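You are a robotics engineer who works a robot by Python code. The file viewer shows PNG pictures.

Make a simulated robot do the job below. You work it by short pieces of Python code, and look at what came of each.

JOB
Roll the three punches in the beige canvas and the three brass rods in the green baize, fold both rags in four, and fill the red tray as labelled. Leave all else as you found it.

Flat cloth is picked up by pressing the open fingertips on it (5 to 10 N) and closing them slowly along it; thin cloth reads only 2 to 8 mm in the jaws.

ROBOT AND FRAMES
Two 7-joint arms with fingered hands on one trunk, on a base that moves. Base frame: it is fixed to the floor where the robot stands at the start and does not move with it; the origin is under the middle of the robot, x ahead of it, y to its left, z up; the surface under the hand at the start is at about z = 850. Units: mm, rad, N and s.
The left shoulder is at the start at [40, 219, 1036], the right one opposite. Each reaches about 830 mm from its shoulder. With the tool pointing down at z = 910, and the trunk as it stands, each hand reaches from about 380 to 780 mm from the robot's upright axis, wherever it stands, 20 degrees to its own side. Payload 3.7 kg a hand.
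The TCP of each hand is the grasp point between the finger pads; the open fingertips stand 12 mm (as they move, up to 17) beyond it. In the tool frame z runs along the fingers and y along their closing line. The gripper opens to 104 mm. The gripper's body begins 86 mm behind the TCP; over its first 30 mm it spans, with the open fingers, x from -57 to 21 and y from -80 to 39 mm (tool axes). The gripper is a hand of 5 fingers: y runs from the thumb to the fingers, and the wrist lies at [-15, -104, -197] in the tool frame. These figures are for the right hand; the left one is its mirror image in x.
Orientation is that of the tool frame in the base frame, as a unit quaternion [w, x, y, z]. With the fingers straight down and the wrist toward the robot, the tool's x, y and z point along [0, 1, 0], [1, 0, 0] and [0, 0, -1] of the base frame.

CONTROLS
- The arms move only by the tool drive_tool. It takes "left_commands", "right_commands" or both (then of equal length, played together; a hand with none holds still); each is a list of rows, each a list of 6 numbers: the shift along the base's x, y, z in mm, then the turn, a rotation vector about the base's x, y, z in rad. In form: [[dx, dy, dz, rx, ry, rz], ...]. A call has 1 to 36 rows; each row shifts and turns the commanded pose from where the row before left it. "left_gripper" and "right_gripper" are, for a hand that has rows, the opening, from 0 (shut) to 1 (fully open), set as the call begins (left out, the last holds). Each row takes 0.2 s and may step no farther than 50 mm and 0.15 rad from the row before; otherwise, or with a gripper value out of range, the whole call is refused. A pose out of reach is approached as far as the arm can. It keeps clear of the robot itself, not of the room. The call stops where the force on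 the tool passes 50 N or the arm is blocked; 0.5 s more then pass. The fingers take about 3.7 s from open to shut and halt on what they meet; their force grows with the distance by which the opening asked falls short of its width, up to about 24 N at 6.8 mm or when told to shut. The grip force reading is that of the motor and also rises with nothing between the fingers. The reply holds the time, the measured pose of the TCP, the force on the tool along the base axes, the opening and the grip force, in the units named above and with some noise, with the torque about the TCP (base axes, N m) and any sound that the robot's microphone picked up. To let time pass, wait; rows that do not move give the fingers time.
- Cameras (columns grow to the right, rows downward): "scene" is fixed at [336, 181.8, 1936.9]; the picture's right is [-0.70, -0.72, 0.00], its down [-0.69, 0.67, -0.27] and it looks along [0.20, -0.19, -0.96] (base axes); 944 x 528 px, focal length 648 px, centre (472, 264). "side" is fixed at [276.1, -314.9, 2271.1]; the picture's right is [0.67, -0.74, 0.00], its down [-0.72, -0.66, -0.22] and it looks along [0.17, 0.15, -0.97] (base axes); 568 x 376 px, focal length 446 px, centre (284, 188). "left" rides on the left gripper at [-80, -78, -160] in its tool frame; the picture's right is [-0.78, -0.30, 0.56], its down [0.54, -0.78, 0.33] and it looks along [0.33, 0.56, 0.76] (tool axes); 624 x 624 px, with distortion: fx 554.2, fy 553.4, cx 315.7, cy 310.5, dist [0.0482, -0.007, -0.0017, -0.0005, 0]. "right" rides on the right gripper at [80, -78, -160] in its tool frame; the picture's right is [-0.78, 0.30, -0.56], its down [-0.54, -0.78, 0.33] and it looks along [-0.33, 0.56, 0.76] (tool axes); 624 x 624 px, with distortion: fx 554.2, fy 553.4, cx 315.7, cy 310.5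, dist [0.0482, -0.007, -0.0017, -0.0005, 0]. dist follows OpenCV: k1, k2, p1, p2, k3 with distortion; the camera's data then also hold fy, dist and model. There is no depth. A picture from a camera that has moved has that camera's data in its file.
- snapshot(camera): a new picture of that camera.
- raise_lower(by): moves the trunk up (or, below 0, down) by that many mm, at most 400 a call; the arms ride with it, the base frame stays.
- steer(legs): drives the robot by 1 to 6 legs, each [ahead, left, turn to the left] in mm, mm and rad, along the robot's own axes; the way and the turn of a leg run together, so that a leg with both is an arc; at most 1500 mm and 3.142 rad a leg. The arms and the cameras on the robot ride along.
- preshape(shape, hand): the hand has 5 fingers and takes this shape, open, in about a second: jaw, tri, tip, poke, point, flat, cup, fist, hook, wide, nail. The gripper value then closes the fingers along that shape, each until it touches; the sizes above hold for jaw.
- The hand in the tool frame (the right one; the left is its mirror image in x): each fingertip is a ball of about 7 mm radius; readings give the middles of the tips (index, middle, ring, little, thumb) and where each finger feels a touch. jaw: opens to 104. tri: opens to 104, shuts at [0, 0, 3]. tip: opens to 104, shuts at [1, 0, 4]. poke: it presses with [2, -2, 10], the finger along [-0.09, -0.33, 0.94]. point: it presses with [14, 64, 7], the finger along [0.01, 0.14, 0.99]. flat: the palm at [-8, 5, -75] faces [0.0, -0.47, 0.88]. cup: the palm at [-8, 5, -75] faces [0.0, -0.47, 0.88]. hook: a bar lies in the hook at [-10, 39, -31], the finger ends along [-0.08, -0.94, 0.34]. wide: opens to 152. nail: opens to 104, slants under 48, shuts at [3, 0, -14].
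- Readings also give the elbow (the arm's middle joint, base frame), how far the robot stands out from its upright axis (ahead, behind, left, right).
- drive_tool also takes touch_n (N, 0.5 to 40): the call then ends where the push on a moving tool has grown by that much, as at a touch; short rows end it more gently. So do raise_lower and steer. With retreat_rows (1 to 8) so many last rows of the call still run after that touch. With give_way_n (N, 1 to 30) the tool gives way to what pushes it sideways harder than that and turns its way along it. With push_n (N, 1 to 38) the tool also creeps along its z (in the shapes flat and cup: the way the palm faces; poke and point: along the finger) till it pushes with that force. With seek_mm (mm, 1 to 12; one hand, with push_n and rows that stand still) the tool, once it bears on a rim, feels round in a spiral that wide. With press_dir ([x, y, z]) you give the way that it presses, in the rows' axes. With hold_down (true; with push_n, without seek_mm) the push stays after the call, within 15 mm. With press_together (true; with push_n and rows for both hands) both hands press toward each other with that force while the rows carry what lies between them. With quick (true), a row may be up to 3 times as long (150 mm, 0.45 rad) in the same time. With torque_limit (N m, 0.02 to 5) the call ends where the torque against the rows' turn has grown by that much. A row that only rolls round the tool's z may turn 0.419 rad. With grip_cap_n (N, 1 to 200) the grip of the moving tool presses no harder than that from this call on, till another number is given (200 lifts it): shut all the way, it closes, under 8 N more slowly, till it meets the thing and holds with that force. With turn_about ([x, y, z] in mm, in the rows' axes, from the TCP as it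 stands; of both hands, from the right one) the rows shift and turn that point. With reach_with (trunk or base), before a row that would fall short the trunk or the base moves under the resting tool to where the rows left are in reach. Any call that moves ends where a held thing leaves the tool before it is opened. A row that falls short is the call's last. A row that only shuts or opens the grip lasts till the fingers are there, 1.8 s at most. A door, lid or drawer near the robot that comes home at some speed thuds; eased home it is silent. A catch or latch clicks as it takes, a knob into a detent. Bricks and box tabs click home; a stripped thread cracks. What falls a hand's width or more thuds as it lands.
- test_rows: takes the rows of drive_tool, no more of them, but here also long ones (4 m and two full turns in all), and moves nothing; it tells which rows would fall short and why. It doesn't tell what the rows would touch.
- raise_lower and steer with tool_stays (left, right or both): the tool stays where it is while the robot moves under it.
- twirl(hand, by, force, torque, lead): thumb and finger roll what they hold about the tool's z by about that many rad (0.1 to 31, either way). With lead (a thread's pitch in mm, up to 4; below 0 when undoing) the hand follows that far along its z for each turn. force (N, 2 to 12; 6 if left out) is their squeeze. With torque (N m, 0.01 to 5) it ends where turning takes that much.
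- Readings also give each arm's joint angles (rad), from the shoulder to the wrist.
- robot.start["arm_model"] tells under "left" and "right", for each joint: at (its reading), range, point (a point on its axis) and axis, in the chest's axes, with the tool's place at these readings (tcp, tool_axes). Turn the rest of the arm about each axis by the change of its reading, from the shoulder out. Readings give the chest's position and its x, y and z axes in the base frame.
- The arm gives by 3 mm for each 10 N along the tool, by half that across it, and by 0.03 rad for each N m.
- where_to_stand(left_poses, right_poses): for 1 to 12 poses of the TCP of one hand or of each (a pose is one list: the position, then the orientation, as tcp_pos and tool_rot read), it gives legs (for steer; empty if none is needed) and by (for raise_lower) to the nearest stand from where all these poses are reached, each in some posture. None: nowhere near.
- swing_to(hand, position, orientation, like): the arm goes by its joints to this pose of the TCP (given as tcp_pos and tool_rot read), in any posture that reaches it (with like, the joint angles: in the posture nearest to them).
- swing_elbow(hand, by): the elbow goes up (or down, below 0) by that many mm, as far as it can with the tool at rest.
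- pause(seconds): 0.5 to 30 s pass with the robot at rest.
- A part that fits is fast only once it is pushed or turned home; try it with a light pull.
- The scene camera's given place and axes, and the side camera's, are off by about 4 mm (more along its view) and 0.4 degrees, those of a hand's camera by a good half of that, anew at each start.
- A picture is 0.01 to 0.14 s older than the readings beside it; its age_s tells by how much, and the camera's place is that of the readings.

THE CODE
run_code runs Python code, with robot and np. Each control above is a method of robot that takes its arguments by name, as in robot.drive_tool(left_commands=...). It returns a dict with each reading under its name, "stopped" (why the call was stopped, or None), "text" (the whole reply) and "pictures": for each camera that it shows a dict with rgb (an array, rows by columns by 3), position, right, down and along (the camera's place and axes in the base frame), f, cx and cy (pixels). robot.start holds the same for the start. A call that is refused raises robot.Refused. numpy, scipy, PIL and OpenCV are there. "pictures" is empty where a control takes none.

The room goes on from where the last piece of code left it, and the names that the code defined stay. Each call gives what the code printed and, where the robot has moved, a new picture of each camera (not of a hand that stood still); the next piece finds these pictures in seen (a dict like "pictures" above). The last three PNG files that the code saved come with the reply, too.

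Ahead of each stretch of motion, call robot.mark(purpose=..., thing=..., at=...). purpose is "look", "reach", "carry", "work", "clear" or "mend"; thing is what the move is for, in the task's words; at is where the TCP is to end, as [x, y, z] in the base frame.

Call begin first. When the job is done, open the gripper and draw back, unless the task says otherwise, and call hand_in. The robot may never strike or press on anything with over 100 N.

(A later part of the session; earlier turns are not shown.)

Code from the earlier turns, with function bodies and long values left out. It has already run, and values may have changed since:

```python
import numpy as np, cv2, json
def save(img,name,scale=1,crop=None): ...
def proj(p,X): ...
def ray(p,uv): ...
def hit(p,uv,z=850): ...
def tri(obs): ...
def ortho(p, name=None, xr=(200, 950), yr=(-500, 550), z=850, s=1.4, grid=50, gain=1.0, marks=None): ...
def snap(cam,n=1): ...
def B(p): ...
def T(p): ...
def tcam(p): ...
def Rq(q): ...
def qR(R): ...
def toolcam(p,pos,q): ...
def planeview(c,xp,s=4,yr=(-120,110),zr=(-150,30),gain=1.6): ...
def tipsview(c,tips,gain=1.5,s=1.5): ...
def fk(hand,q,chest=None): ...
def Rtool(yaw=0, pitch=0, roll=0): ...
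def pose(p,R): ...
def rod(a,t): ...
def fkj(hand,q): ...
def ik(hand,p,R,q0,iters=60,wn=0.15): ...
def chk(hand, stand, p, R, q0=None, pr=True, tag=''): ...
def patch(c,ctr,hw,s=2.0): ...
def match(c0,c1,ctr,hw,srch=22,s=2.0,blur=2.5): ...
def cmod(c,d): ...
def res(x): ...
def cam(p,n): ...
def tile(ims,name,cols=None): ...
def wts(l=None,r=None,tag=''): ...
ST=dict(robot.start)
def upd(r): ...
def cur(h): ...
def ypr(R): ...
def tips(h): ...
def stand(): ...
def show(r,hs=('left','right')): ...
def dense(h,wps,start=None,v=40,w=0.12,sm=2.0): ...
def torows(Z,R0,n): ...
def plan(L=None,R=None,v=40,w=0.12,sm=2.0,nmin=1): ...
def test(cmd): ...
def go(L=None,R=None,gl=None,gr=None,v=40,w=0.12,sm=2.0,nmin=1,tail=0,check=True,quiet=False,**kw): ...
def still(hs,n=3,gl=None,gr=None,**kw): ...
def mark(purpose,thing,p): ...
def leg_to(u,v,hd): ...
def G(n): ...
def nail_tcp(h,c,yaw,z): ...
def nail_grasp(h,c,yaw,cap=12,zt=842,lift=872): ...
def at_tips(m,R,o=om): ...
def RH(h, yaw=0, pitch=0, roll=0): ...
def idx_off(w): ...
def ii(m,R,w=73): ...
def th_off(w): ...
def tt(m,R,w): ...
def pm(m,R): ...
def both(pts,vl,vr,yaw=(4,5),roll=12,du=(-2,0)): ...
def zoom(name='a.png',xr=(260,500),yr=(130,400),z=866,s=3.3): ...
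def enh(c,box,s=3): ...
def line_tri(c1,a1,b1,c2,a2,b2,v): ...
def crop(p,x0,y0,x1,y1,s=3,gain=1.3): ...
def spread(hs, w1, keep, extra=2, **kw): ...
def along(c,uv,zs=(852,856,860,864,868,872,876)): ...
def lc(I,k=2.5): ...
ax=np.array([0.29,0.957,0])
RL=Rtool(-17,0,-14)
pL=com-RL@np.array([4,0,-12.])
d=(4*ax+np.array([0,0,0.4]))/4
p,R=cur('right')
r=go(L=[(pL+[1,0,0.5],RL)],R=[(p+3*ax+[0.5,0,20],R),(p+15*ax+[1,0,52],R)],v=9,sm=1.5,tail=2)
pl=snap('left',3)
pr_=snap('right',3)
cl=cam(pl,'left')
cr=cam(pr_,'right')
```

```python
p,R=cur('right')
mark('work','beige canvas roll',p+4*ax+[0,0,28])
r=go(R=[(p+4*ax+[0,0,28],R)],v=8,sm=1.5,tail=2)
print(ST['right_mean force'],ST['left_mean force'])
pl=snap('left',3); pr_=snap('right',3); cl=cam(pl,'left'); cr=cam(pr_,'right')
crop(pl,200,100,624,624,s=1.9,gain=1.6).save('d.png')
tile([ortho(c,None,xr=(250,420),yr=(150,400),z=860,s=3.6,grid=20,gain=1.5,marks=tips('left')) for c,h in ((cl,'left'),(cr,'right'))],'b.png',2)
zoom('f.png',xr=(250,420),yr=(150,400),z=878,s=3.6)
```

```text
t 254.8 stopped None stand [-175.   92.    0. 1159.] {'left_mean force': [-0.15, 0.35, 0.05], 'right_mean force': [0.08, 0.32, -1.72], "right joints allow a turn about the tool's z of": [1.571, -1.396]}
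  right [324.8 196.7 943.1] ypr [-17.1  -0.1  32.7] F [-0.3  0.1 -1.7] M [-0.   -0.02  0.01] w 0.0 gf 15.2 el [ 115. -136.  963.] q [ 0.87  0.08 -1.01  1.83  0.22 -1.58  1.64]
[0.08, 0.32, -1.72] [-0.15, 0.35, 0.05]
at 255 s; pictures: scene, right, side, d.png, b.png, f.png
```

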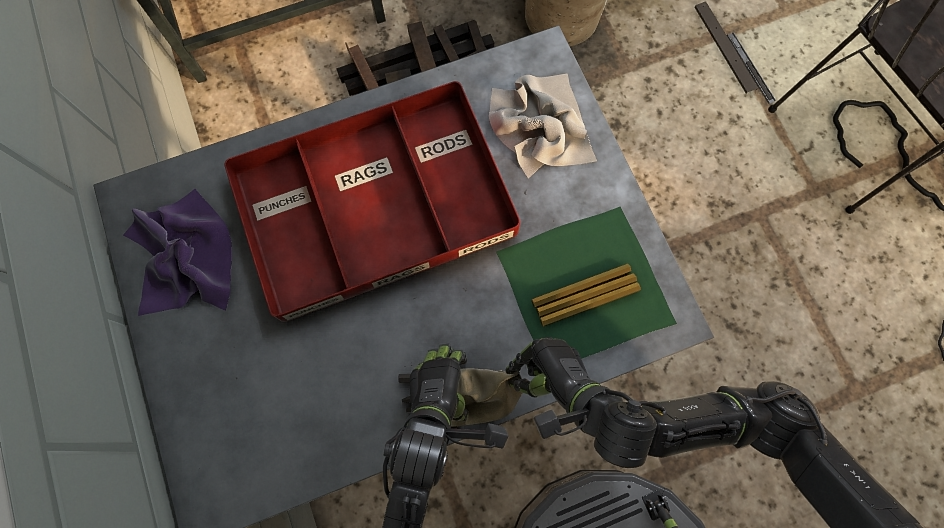

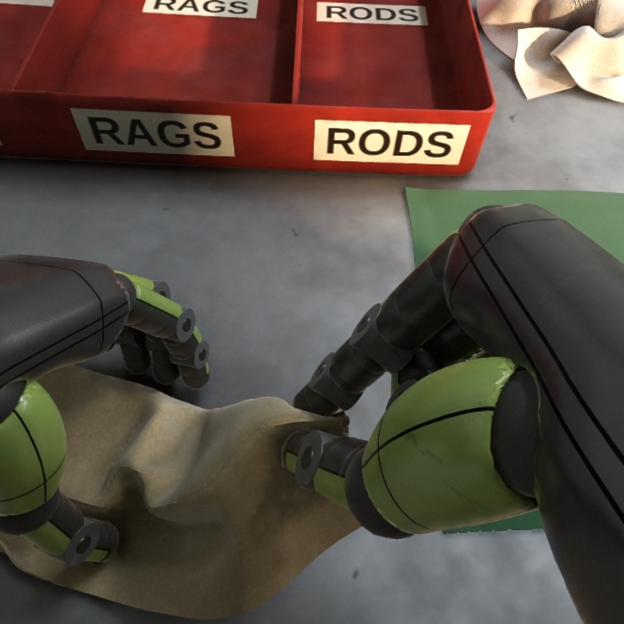

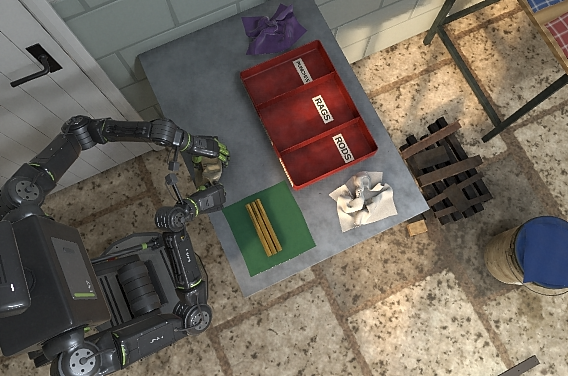

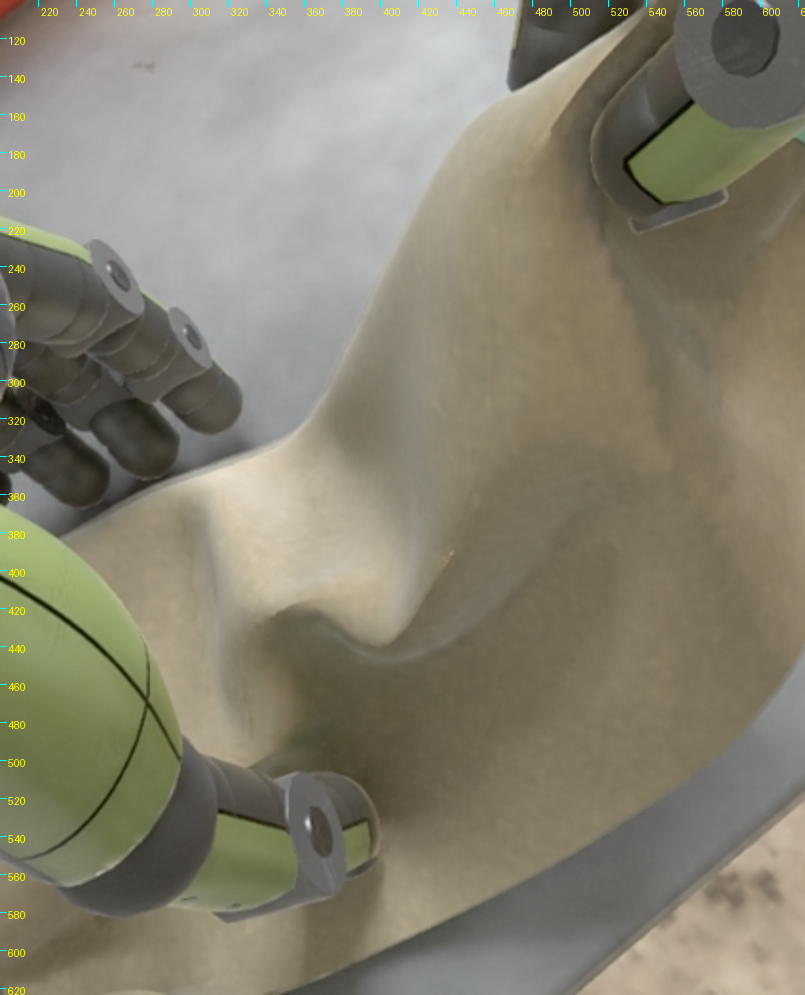

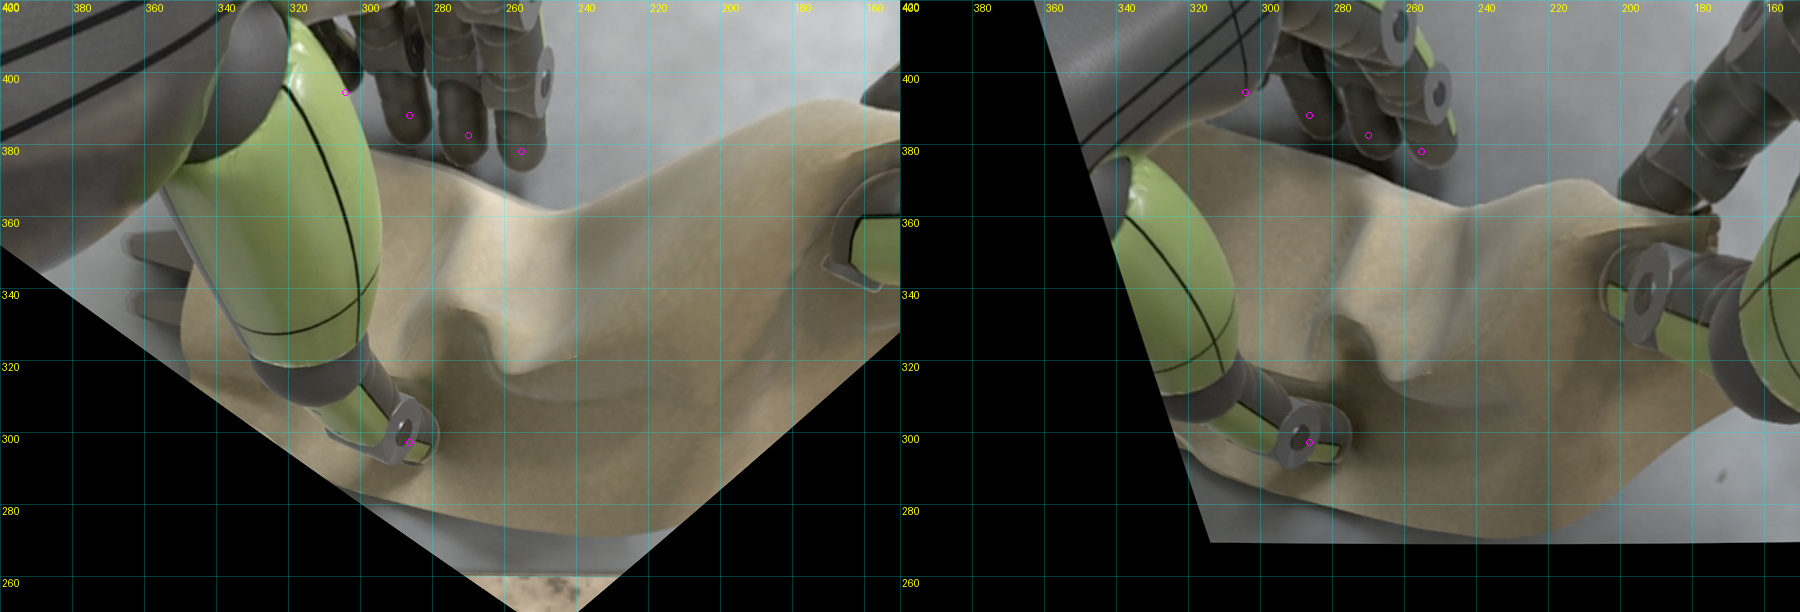

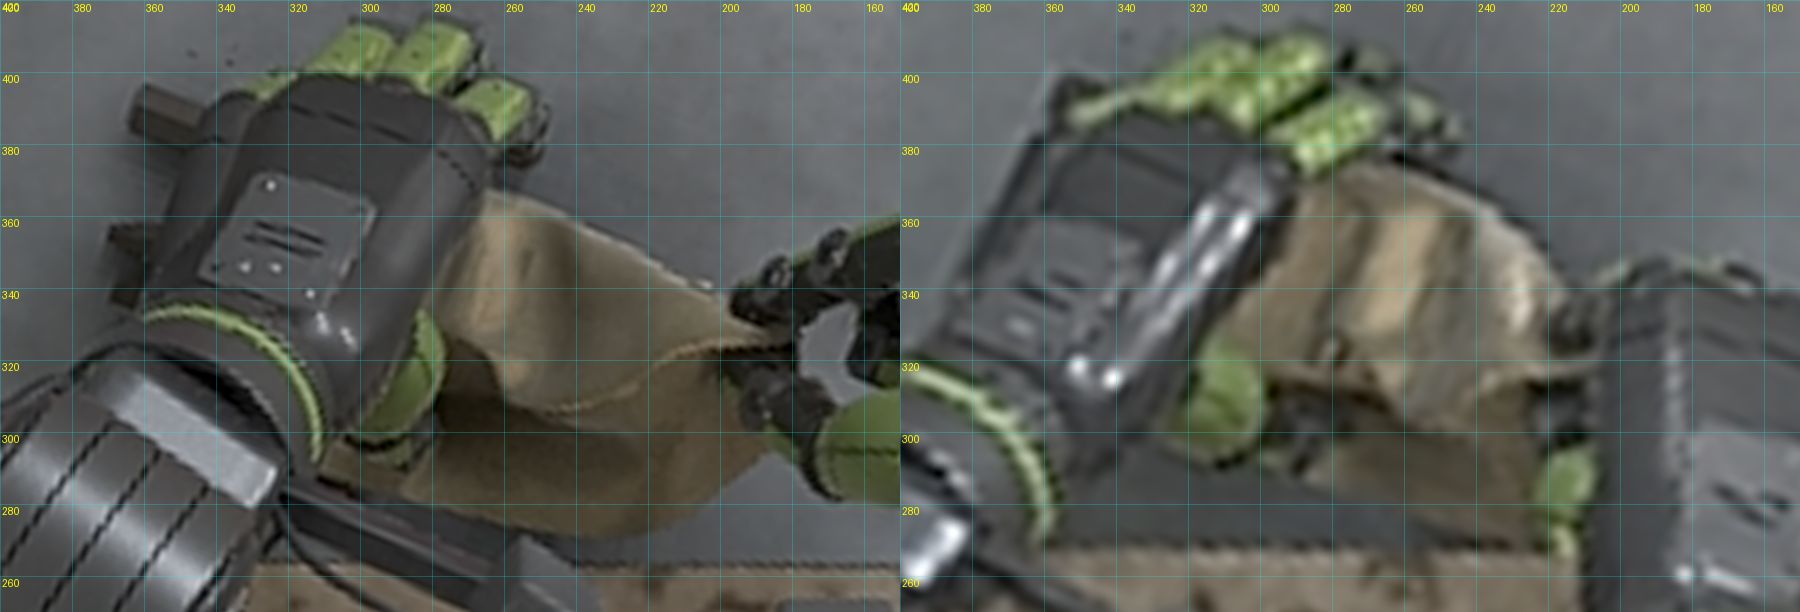

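```python
RP=Rtool(-107,-3,-8)
tipL=np.array([[-6,42,4],[11,42,4],[28,43,0],[43,42,-13],[0,-43,2.7]])
print(np.round(tipL@RP.T,1))
q0=np.array(ST['left_joint angles'])
for p_ in ([365,440,890],[350,385,866],[385,380,866]):
    q,*_=chk('left',stand(),p_,RP,q0=q0)
L=[(cur('left')[0]+[0,5,40],Rtool(-22,0,-14)),([355,370,915],Rtool(-65,-2,-10)),([368,440,892],RP)]
p,R=cur('right')
Rr=[(p+[-3,-12,-22],R),(p+[-8,-27,-52],R),pm([311,160,861],R)]
print(test(plan(L,Rr,v=30,w=0.13)))
```

```text
[[-18.4 -38.1  -5.3]
 [ -2.3 -42.9  -7.7]
 [ 14.  -49.   -6.1]
 [ 30.1 -53.4   4.7]
 [ 12.2  41.3  -0.4]]
 left err 0.0 0.00 q [ 1.38  0.5  -1.2   0.34  1.74 -1.88 -1.93] margin 0.13 j6 elbow [ 149.  447. 1113.]
 left err 0.0 0.00 q [ 1.28  0.61 -1.24  0.77  1.86 -1.73 -1.67] margin 0.28 j6 elbow [ 126.  479. 1088.]
 left err 0.9 0.00 q [ 1.37  0.29 -1.03  0.13  1.54 -1.83 -1.97] margin 0.10 j4 elbow [ 171.  387. 1110.]
every row is in reach
at 255 s; pictures: scene, side
```

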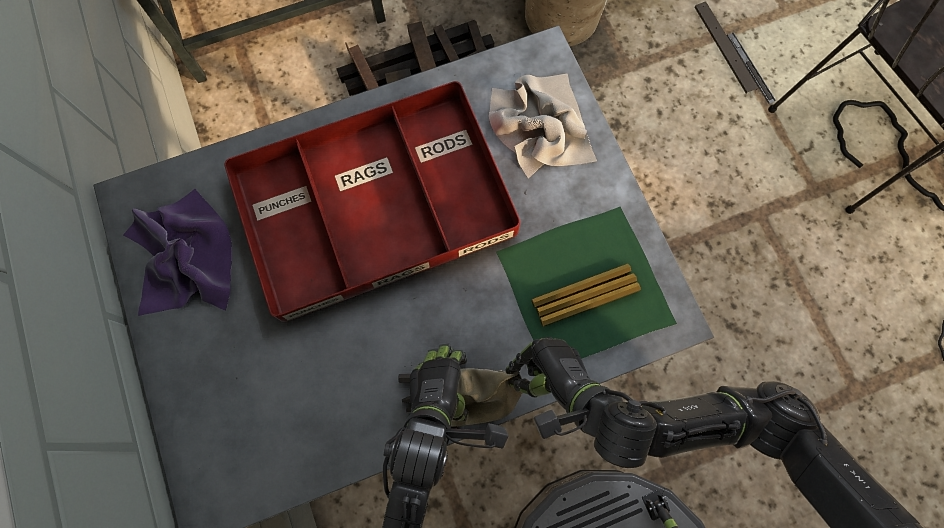

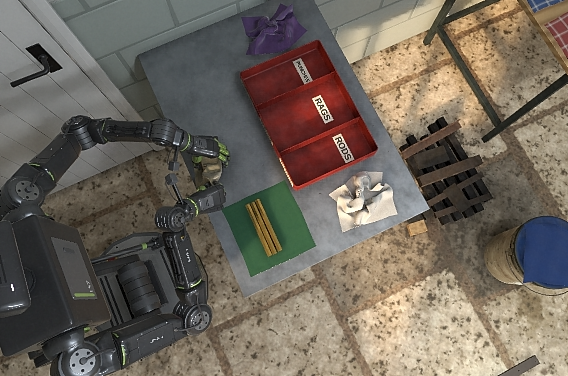

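```python
for yaw,pit,rol in ((-107,-4,0),(-100,-4,0),(-100,-4,3),(-95,-6,0),(-100,-10,0)):
    for p_ in ([362,430,890],[345,385,863],[372,385,863]):
        q,*_=chk('left',stand(),p_,Rtool(yaw,pit,rol),q0=q0,tag=str((yaw,pit,rol)))
```

```text
(-107, -4, 0) left err 0.0 0.00 q [ 1.29  0.72 -1.17  0.8   1.83 -1.71 -1.78] margin 0.29 j6 elbow [ 109.  506. 1098.]
(-107, -4, 0) left err 0.0 0.00 q [ 1.17  0.74 -1.1   1.03  1.8  -1.62 -1.63] margin 0.39 j6 elbow [  96.  512. 1071.]
(-107, -4, 0) left err 0.0 0.00 q [ 1.22  0.63 -1.11  0.81  1.77 -1.66 -1.73] margin 0.35 j6 elbow [ 120.  483. 1078.]
(-100, -4, 0) left err 0.0 0.00 q [ 1.24  0.75 -1.09  0.88  1.8  -1.66 -1.65] margin 0.34 j6 elbow [  99.  515. 1090.]
(-100, -4, 0) left err 0.0 0.00 q [ 1.11  0.77 -1.02  1.09  1.76 -1.58 -1.51] margin 0.43 j6 elbow [  86.  519. 1063.]
(-100, -4, 0) left err 0.0 0.00 q [ 1.18  0.66 -1.04  0.89  1.73 -1.61 -1.59] margin 0.40 j6 elbow [ 110.  494. 1069.]
(-100, -4, 3) left err 0.0 0.00 q [ 1.2   0.79 -1.03  0.96  1.78 -1.63 -1.64] margin 0.38 j6 elbow [  89.  524. 1084.]
(-100, -4, 3) left err 0.0 0.00 q [ 1.07  0.79 -0.97  1.15  1.73 -1.54 -1.51] margin 0.46 j6 elbow [  77.  526. 1057.]
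(-100, -4, 3) left err 0.0 0.00 q [ 1.14  0.7  -0.99  0.97  1.72 -1.57 -1.59] margin 0.44 j6 elbow [ 100.  503. 1063.]
(-95, -6, 0) left err 0.0 0.00 q [ 1.21  0.78 -1.05  0.96  1.75 -1.62 -1.53] margin 0.39 j6 elbow [  91.  522. 1085.]
(-95, -6, 0) left err 0.0 0.00 q [ 1.08  0.78 -0.99  1.16  1.7  -1.54 -1.39] margin 0.47 j6 elbow [  80.  524. 1059.]
(-95, -6, 0) left err 0.0 0.00 q [ 1.15  0.69 -1.01  0.97  1.68 -1.56 -1.47] margin 0.44 j6 elbow [ 103.  501. 1065.]
(-100, -10, 0) left err 0.0 0.00 q [ 1.25  0.77 -1.13  0.98  1.73 -1.63 -1.57] margin 0.38 j6 elbow [  96.  519. 1093.]
(-100, -10, 0) left err 0.0 0.00 q [ 1.14  0.77 -1.07  1.17  1.68 -1.55 -1.43] margin 0.45 j6 elbow [  87.  520. 1068.]
(-100, -10, 0) left err 0.0 0.00 q [ 1.19  0.68 -1.08  0.98  1.67 -1.58 -1.51] margin 0.43 j6 elbow [ 109.  497. 1073.]
at 255 s; pictures: none, as the robot has not moved
```

```python
RP=Rtool(-105,-4,0)
L=[(cur('left')[0]+[0,5,40],Rtool(-22,0,-13)),([352,365,915],Rtool(-62,-2,-7)),([358,432,886],RP)]
p,R=cur('right')
Rr=[(p+[-3,-12,-22],R),(p+[-8,-27,-52],R),pm([311,161,861],R)]
mark('mend','punches in the beige canvas',[358,432,886])
r=go(L=L,R=Rr,v=30,w=0.13)
print(np.round(tips('left'),1))
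pl=snap('left',3); pr_=snap('right',3); cl=cam(pl,'left'); cr=cam(pr_,'right')
ortho(cl,'b.png',xr=(270,430),yr=(220,440),z=858.5,s=4.5,grid=20,gain=1.6,marks=tips('left'))
zoom('f.png',xr=(240,430),yr=(130,430),z=860,s=3.1)
```

```text
t 258.5 stopped None stand [-175.   92.    0. 1159.] {"left joints allow a turn about the tool's z of": [1.222, -2.967], "right joints allow a turn about the tool's z of": [1.745, -6.283]}
  left [358.2 432.  886. ] ypr [-105.2   -3.8    0.4] F [ 0.2  0.2 -0.5] M [-0.06  0.07 -0.01] w 69.3 gf 0.0 el [ 102.  495. 1056.] q [ 1.1   0.66 -0.69  0.87  1.49 -1.85 -1.72]
  right [310.7 158.7 864.2] ypr [-17.1  -0.   32.8] F [-0.2  0.   2.3] M [0.   0.04 0.02] w 0.0 gf 15.1 el [  76. -186.  929.] q [ 0.71  0.24 -1.07  1.88  0.14 -1.41  1.68]
[[341.4 393.1 879.5]
 [356.9 388.8 879.6]
 [372.9 383.5 883. ]
 [387.9 377.6 896.3]
 [370.1 474.3 886. ]]
at 259 s; pictures: scene, right, left, side, b.png, f.png
```

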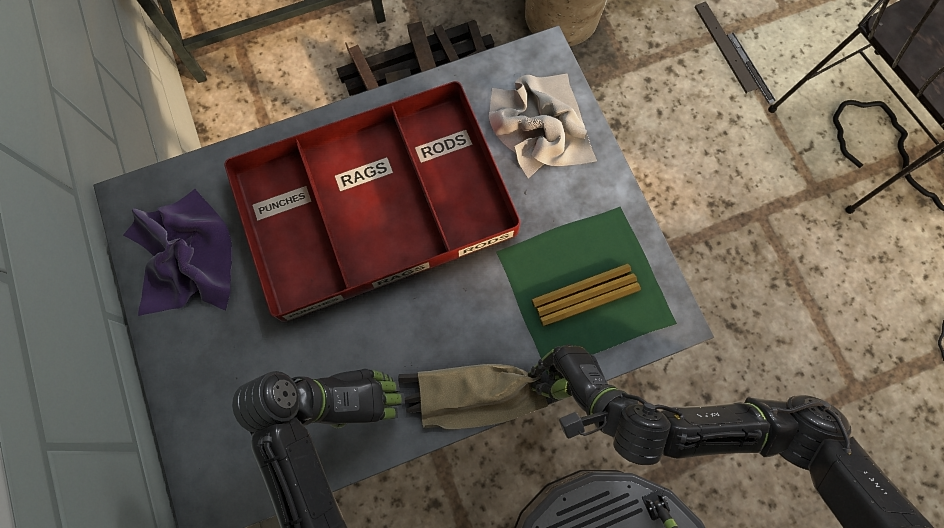

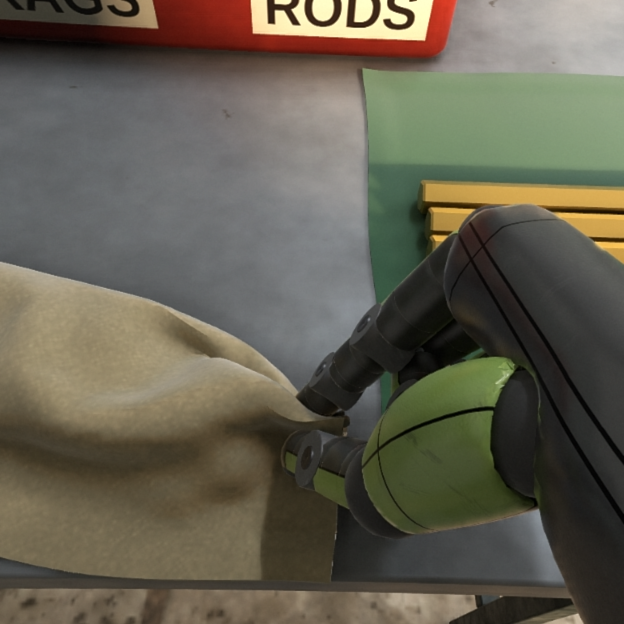

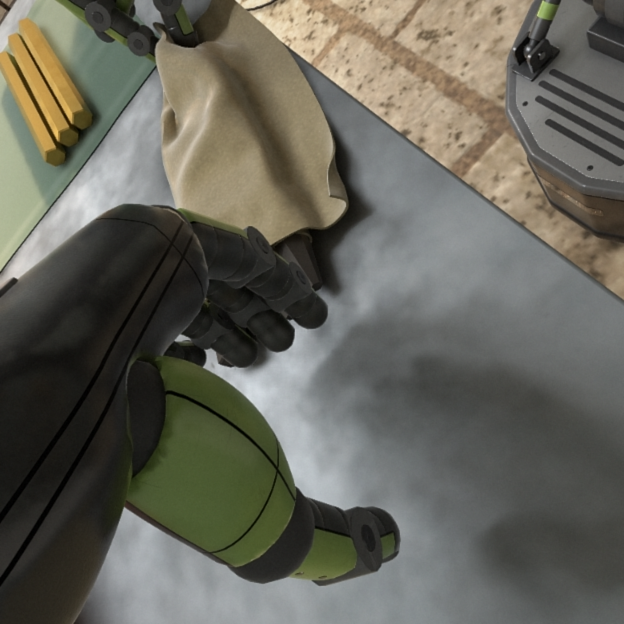

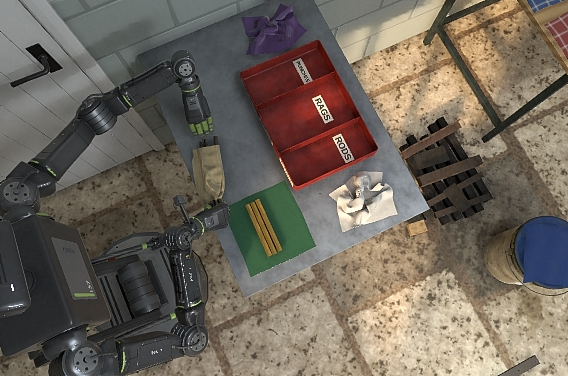

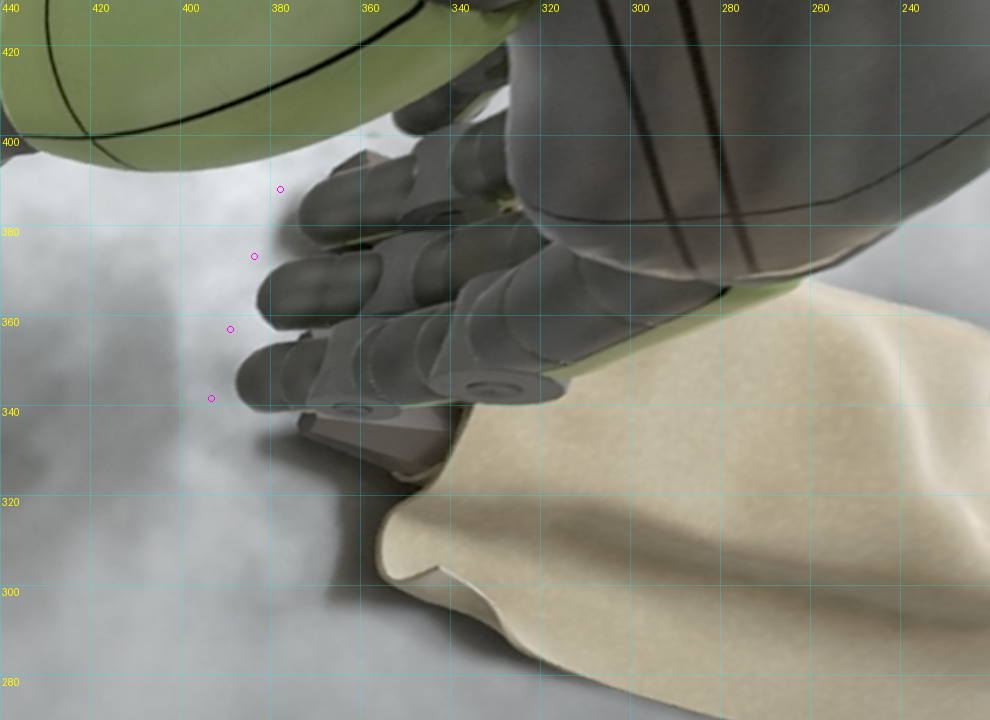

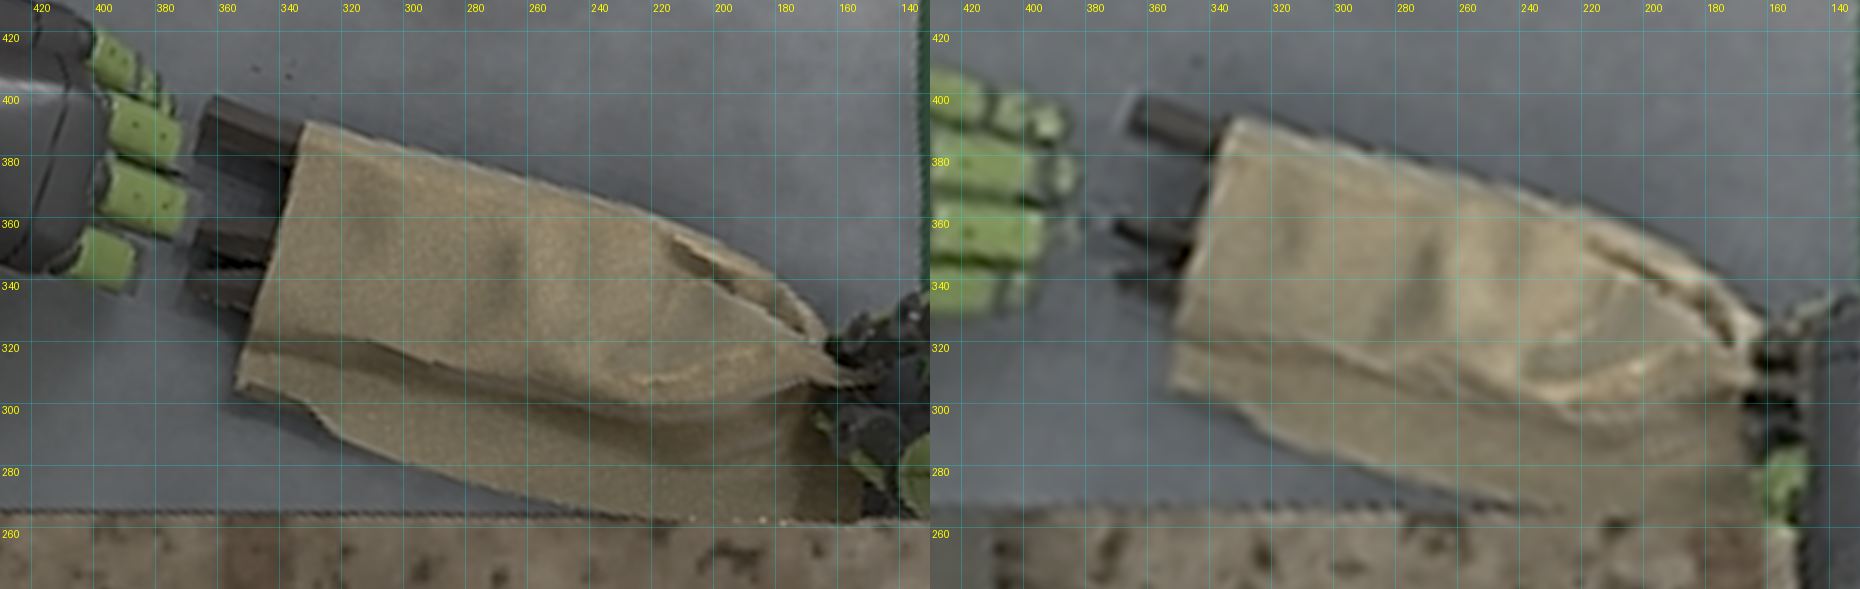

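```python
RP=Rtool(-100,-4,-1)
mid=np.array([10.3,41.6,3.8])
def midat(m,R): return (at_tips(m,R,mid),R)
mark('mend','punches in the beige canvas',midat([338,334,860.3],RP)[0])
r=go(L=[midat([348,390,866],RP)+(10,),midat([346.5,384,860.3],RP)+(6,),midat([338,334,860.3],RP)+(9,)],sm=1.5,tail=0)
print(np.round(tips('left'),1))
zoom('f.png',xr=(240,430),yr=(130,430),z=860,s=3.1)
```

```text
t 261.2 stopped None stand [-175.   92.    0. 1159.] {'left_touch': [[-1.7, 45.5, 5.8], [10.9, 47.0, 5.4], [23.4, 46.7, 5.3], None, None], "left joints allow a turn about the tool's z of": [1.745, -2.618]}
  left [334.7 375.7 866.7] ypr [-99.9  -4.1  -1.2] F [0.8 1.2 0.7] M [-0.07  0.07  0.  ] w 69.6 gf 0.2 el [  81.  501. 1023.] q [ 0.94  0.68 -0.65  1.18  1.51 -1.75 -1.42]
[[321.5 335.4 860.1]
 [337.2 332.6 859.8]
 [355.3 328.5 863.4]
 [369.6 324.3 875.6]
 [342.4 419.  866.9]]
at 261 s; pictures: scene, left, side, f.png
```

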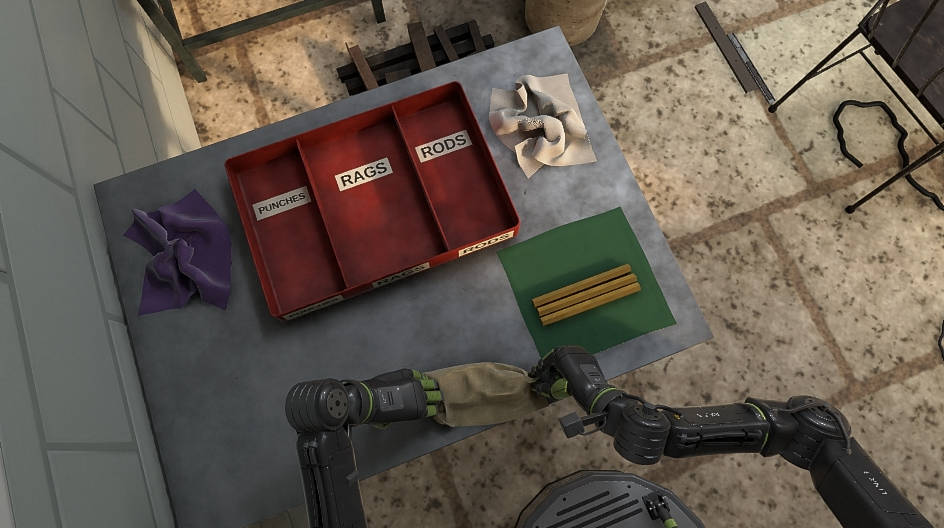

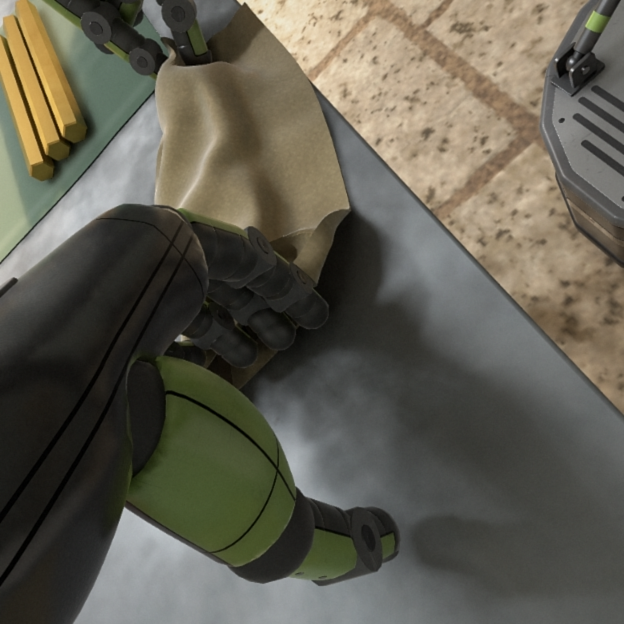

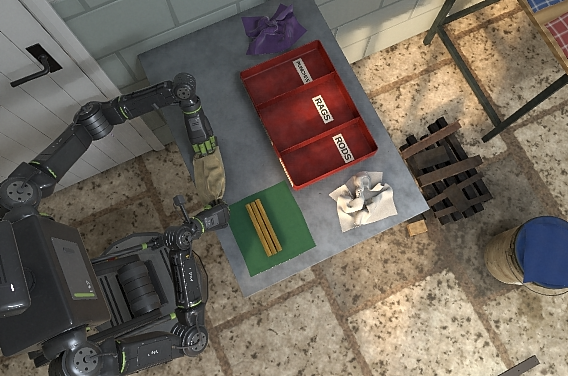

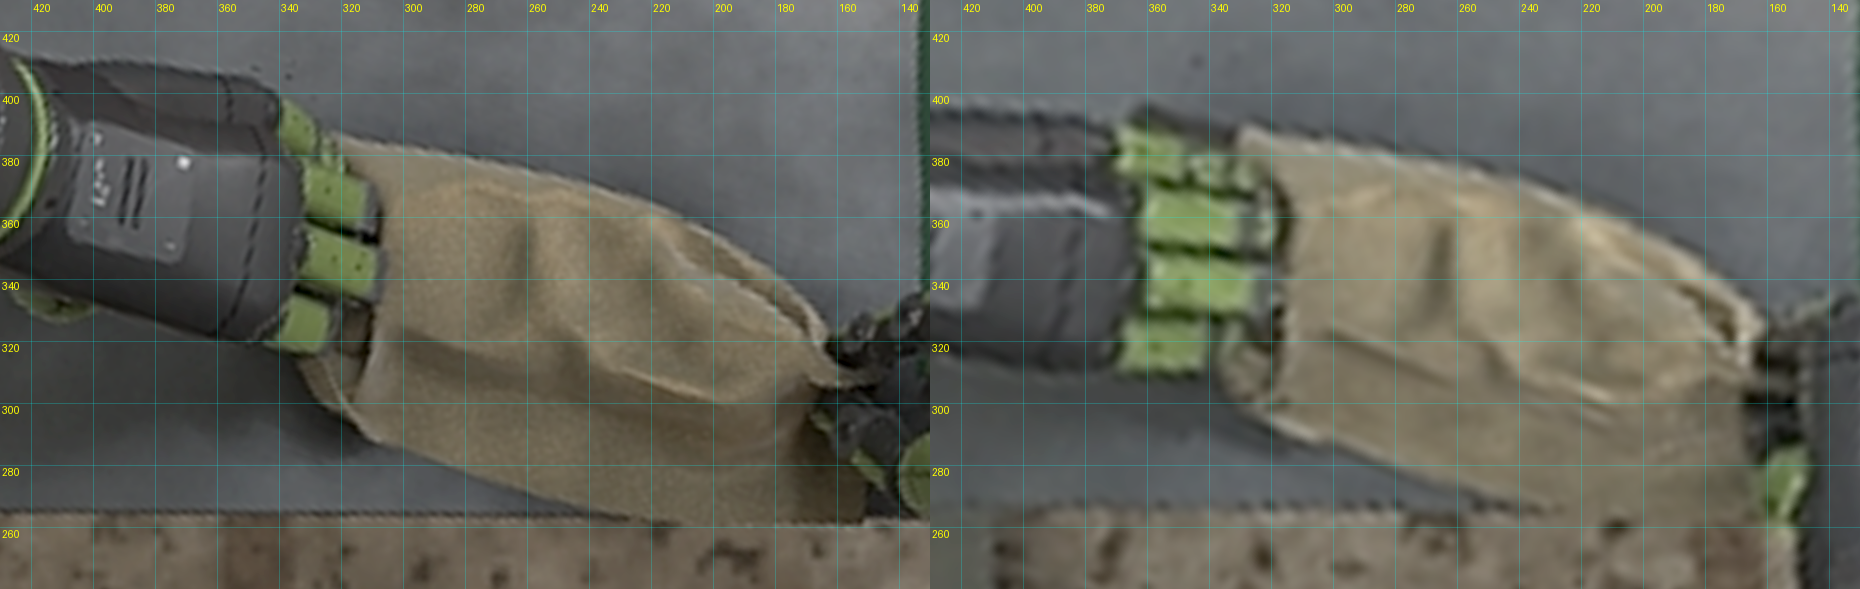

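```python
RP2=Rtool(-104,-4,-4)
mark('mend','punches in the beige canvas',midat([357,333,860.3],RP2)[0])
r=go(L=[midat([345,378,861.5],RP)+(14,),midat([358,388,861.5],RP2)+(14,),midat([371,386,860.3],RP2)+(10,),midat([370.5,378,860.3],RP2)+(9,),midat([357,333,860.3],RP2)+(9,)],sm=1.5,tail=0)
print(np.round(tips('left'),1))
zoom('f.png',xr=(240,430),yr=(130,430),z=860,s=3.1)
```

```text
t 264.3 stopped None stand [-175.   92.    0. 1159.] {'left_touch': [None, None, [28.4, 50.8, -1.5], None, None], "left joints allow a turn about the tool's z of": [0.698, -2.793]}
  left [357.9 375.  868. ] ypr [-104.2   -4.1   -3.9] F [0.2 1.1 0.6] M [-0.12  0.03  0.02] w 70.3 gf 0.0 el [ 113.  472. 1044.] q [ 1.08  0.57 -0.73  0.91  1.48 -1.82 -1.57]
[[341.6 335.9 861.7]
 [357.  332.  860.6]
 [374.4 328.1 863.7]
 [389.4 321.1 874.7]
 [368.8 417.7 868.3]]
at 264 s; pictures: scene, left, side, f.png
```

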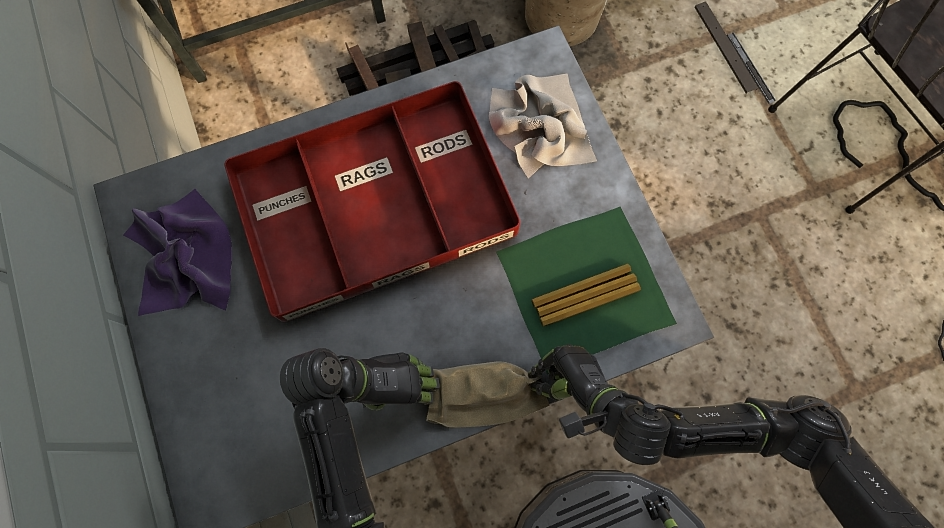

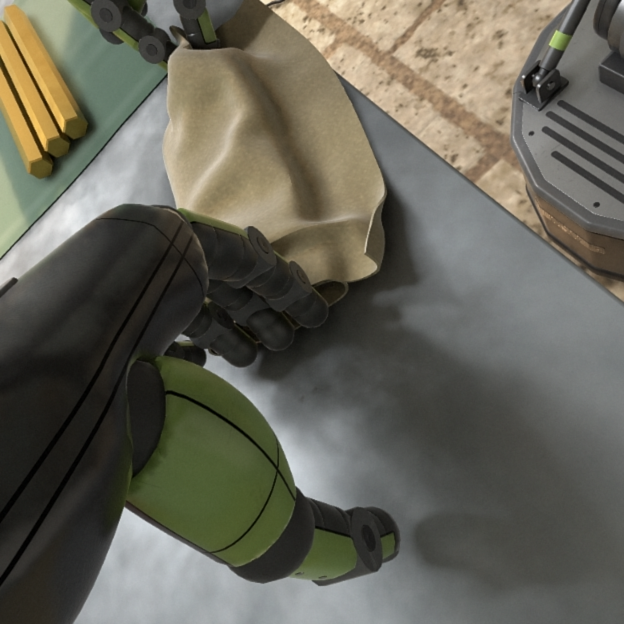

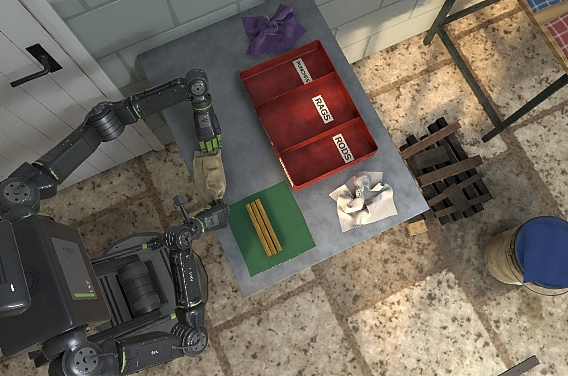

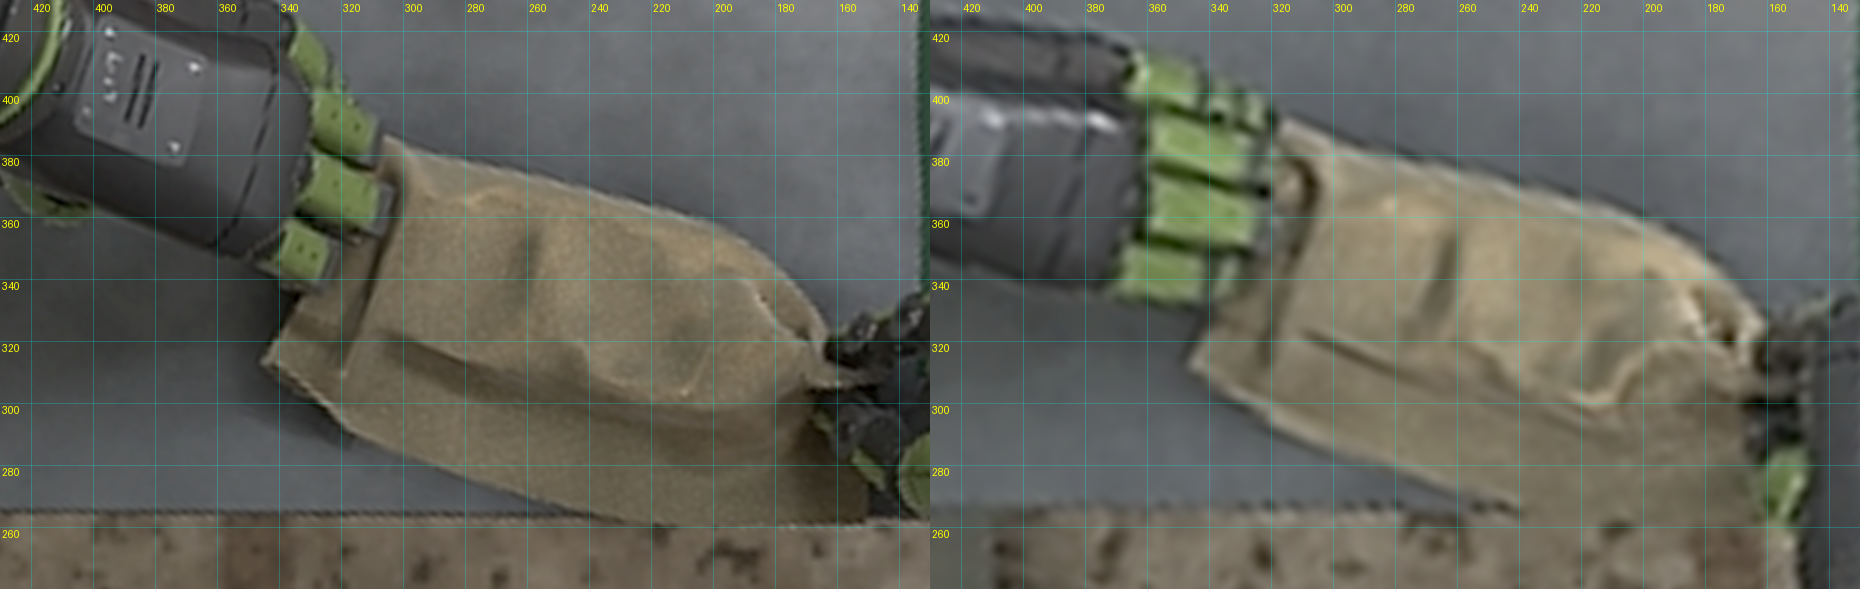

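```python
p,R=cur('left'); pr,Rr=cur('right')
mark('clear','beige canvas roll',[360,420,900])
r=go(L=[(p+[3,14,3],R,8),(p+[6,35,14],R,14),([360,420,900],Rtool(-80,-3,-3))],R=[(pr+[0,0,1.5],Rr,-2),(pr+[-1,-4,8],Rr,-2),(pr+[-3,-25,40],Rr,-2)],gr=44/104,v=20,w=0.13,sm=1.5)
zoom('f.png',xr=(240,430),yr=(110,410),z=862,s=3.1)
pl=snap('left',3); pr_=snap('right',3); cl=cam(pl,'left'); cr=cam(pr_,'right')
crop(pl,100,0,460,360,s=2.6,gain=1.5).save('d.png')
```

```text
t 266.5 stopped None stand [-175.   92.    0. 1159.] {"left joints allow a turn about the tool's z of": [0.698, -4.189], "right joints allow a turn about the tool's z of": [1.571, -6.283]}
  left [360.  420.4 899.4] ypr [-79.7  -2.9  -3.3] F [ 0.2  0.3 -0.1] M [-0.04  0.04 -0.02] w 70.3 gf 0.0 el [  79.  515. 1042.] q [ 1.    0.73 -0.59  1.08  1.51 -1.69 -1.21]
  right [307.5 133.7 903.7] ypr [-17.   -0.2  32.7] F [ 0.3 -0.1  0.4] M [-0.02  0.06  0.02] w 43.4 gf 0.1 el [  82. -202.  940.] q [ 0.74  0.29 -1.    1.99  0.22 -1.5   1.64]
at 267 s; pictures: scene, right, left, side, f.png, d.png
```

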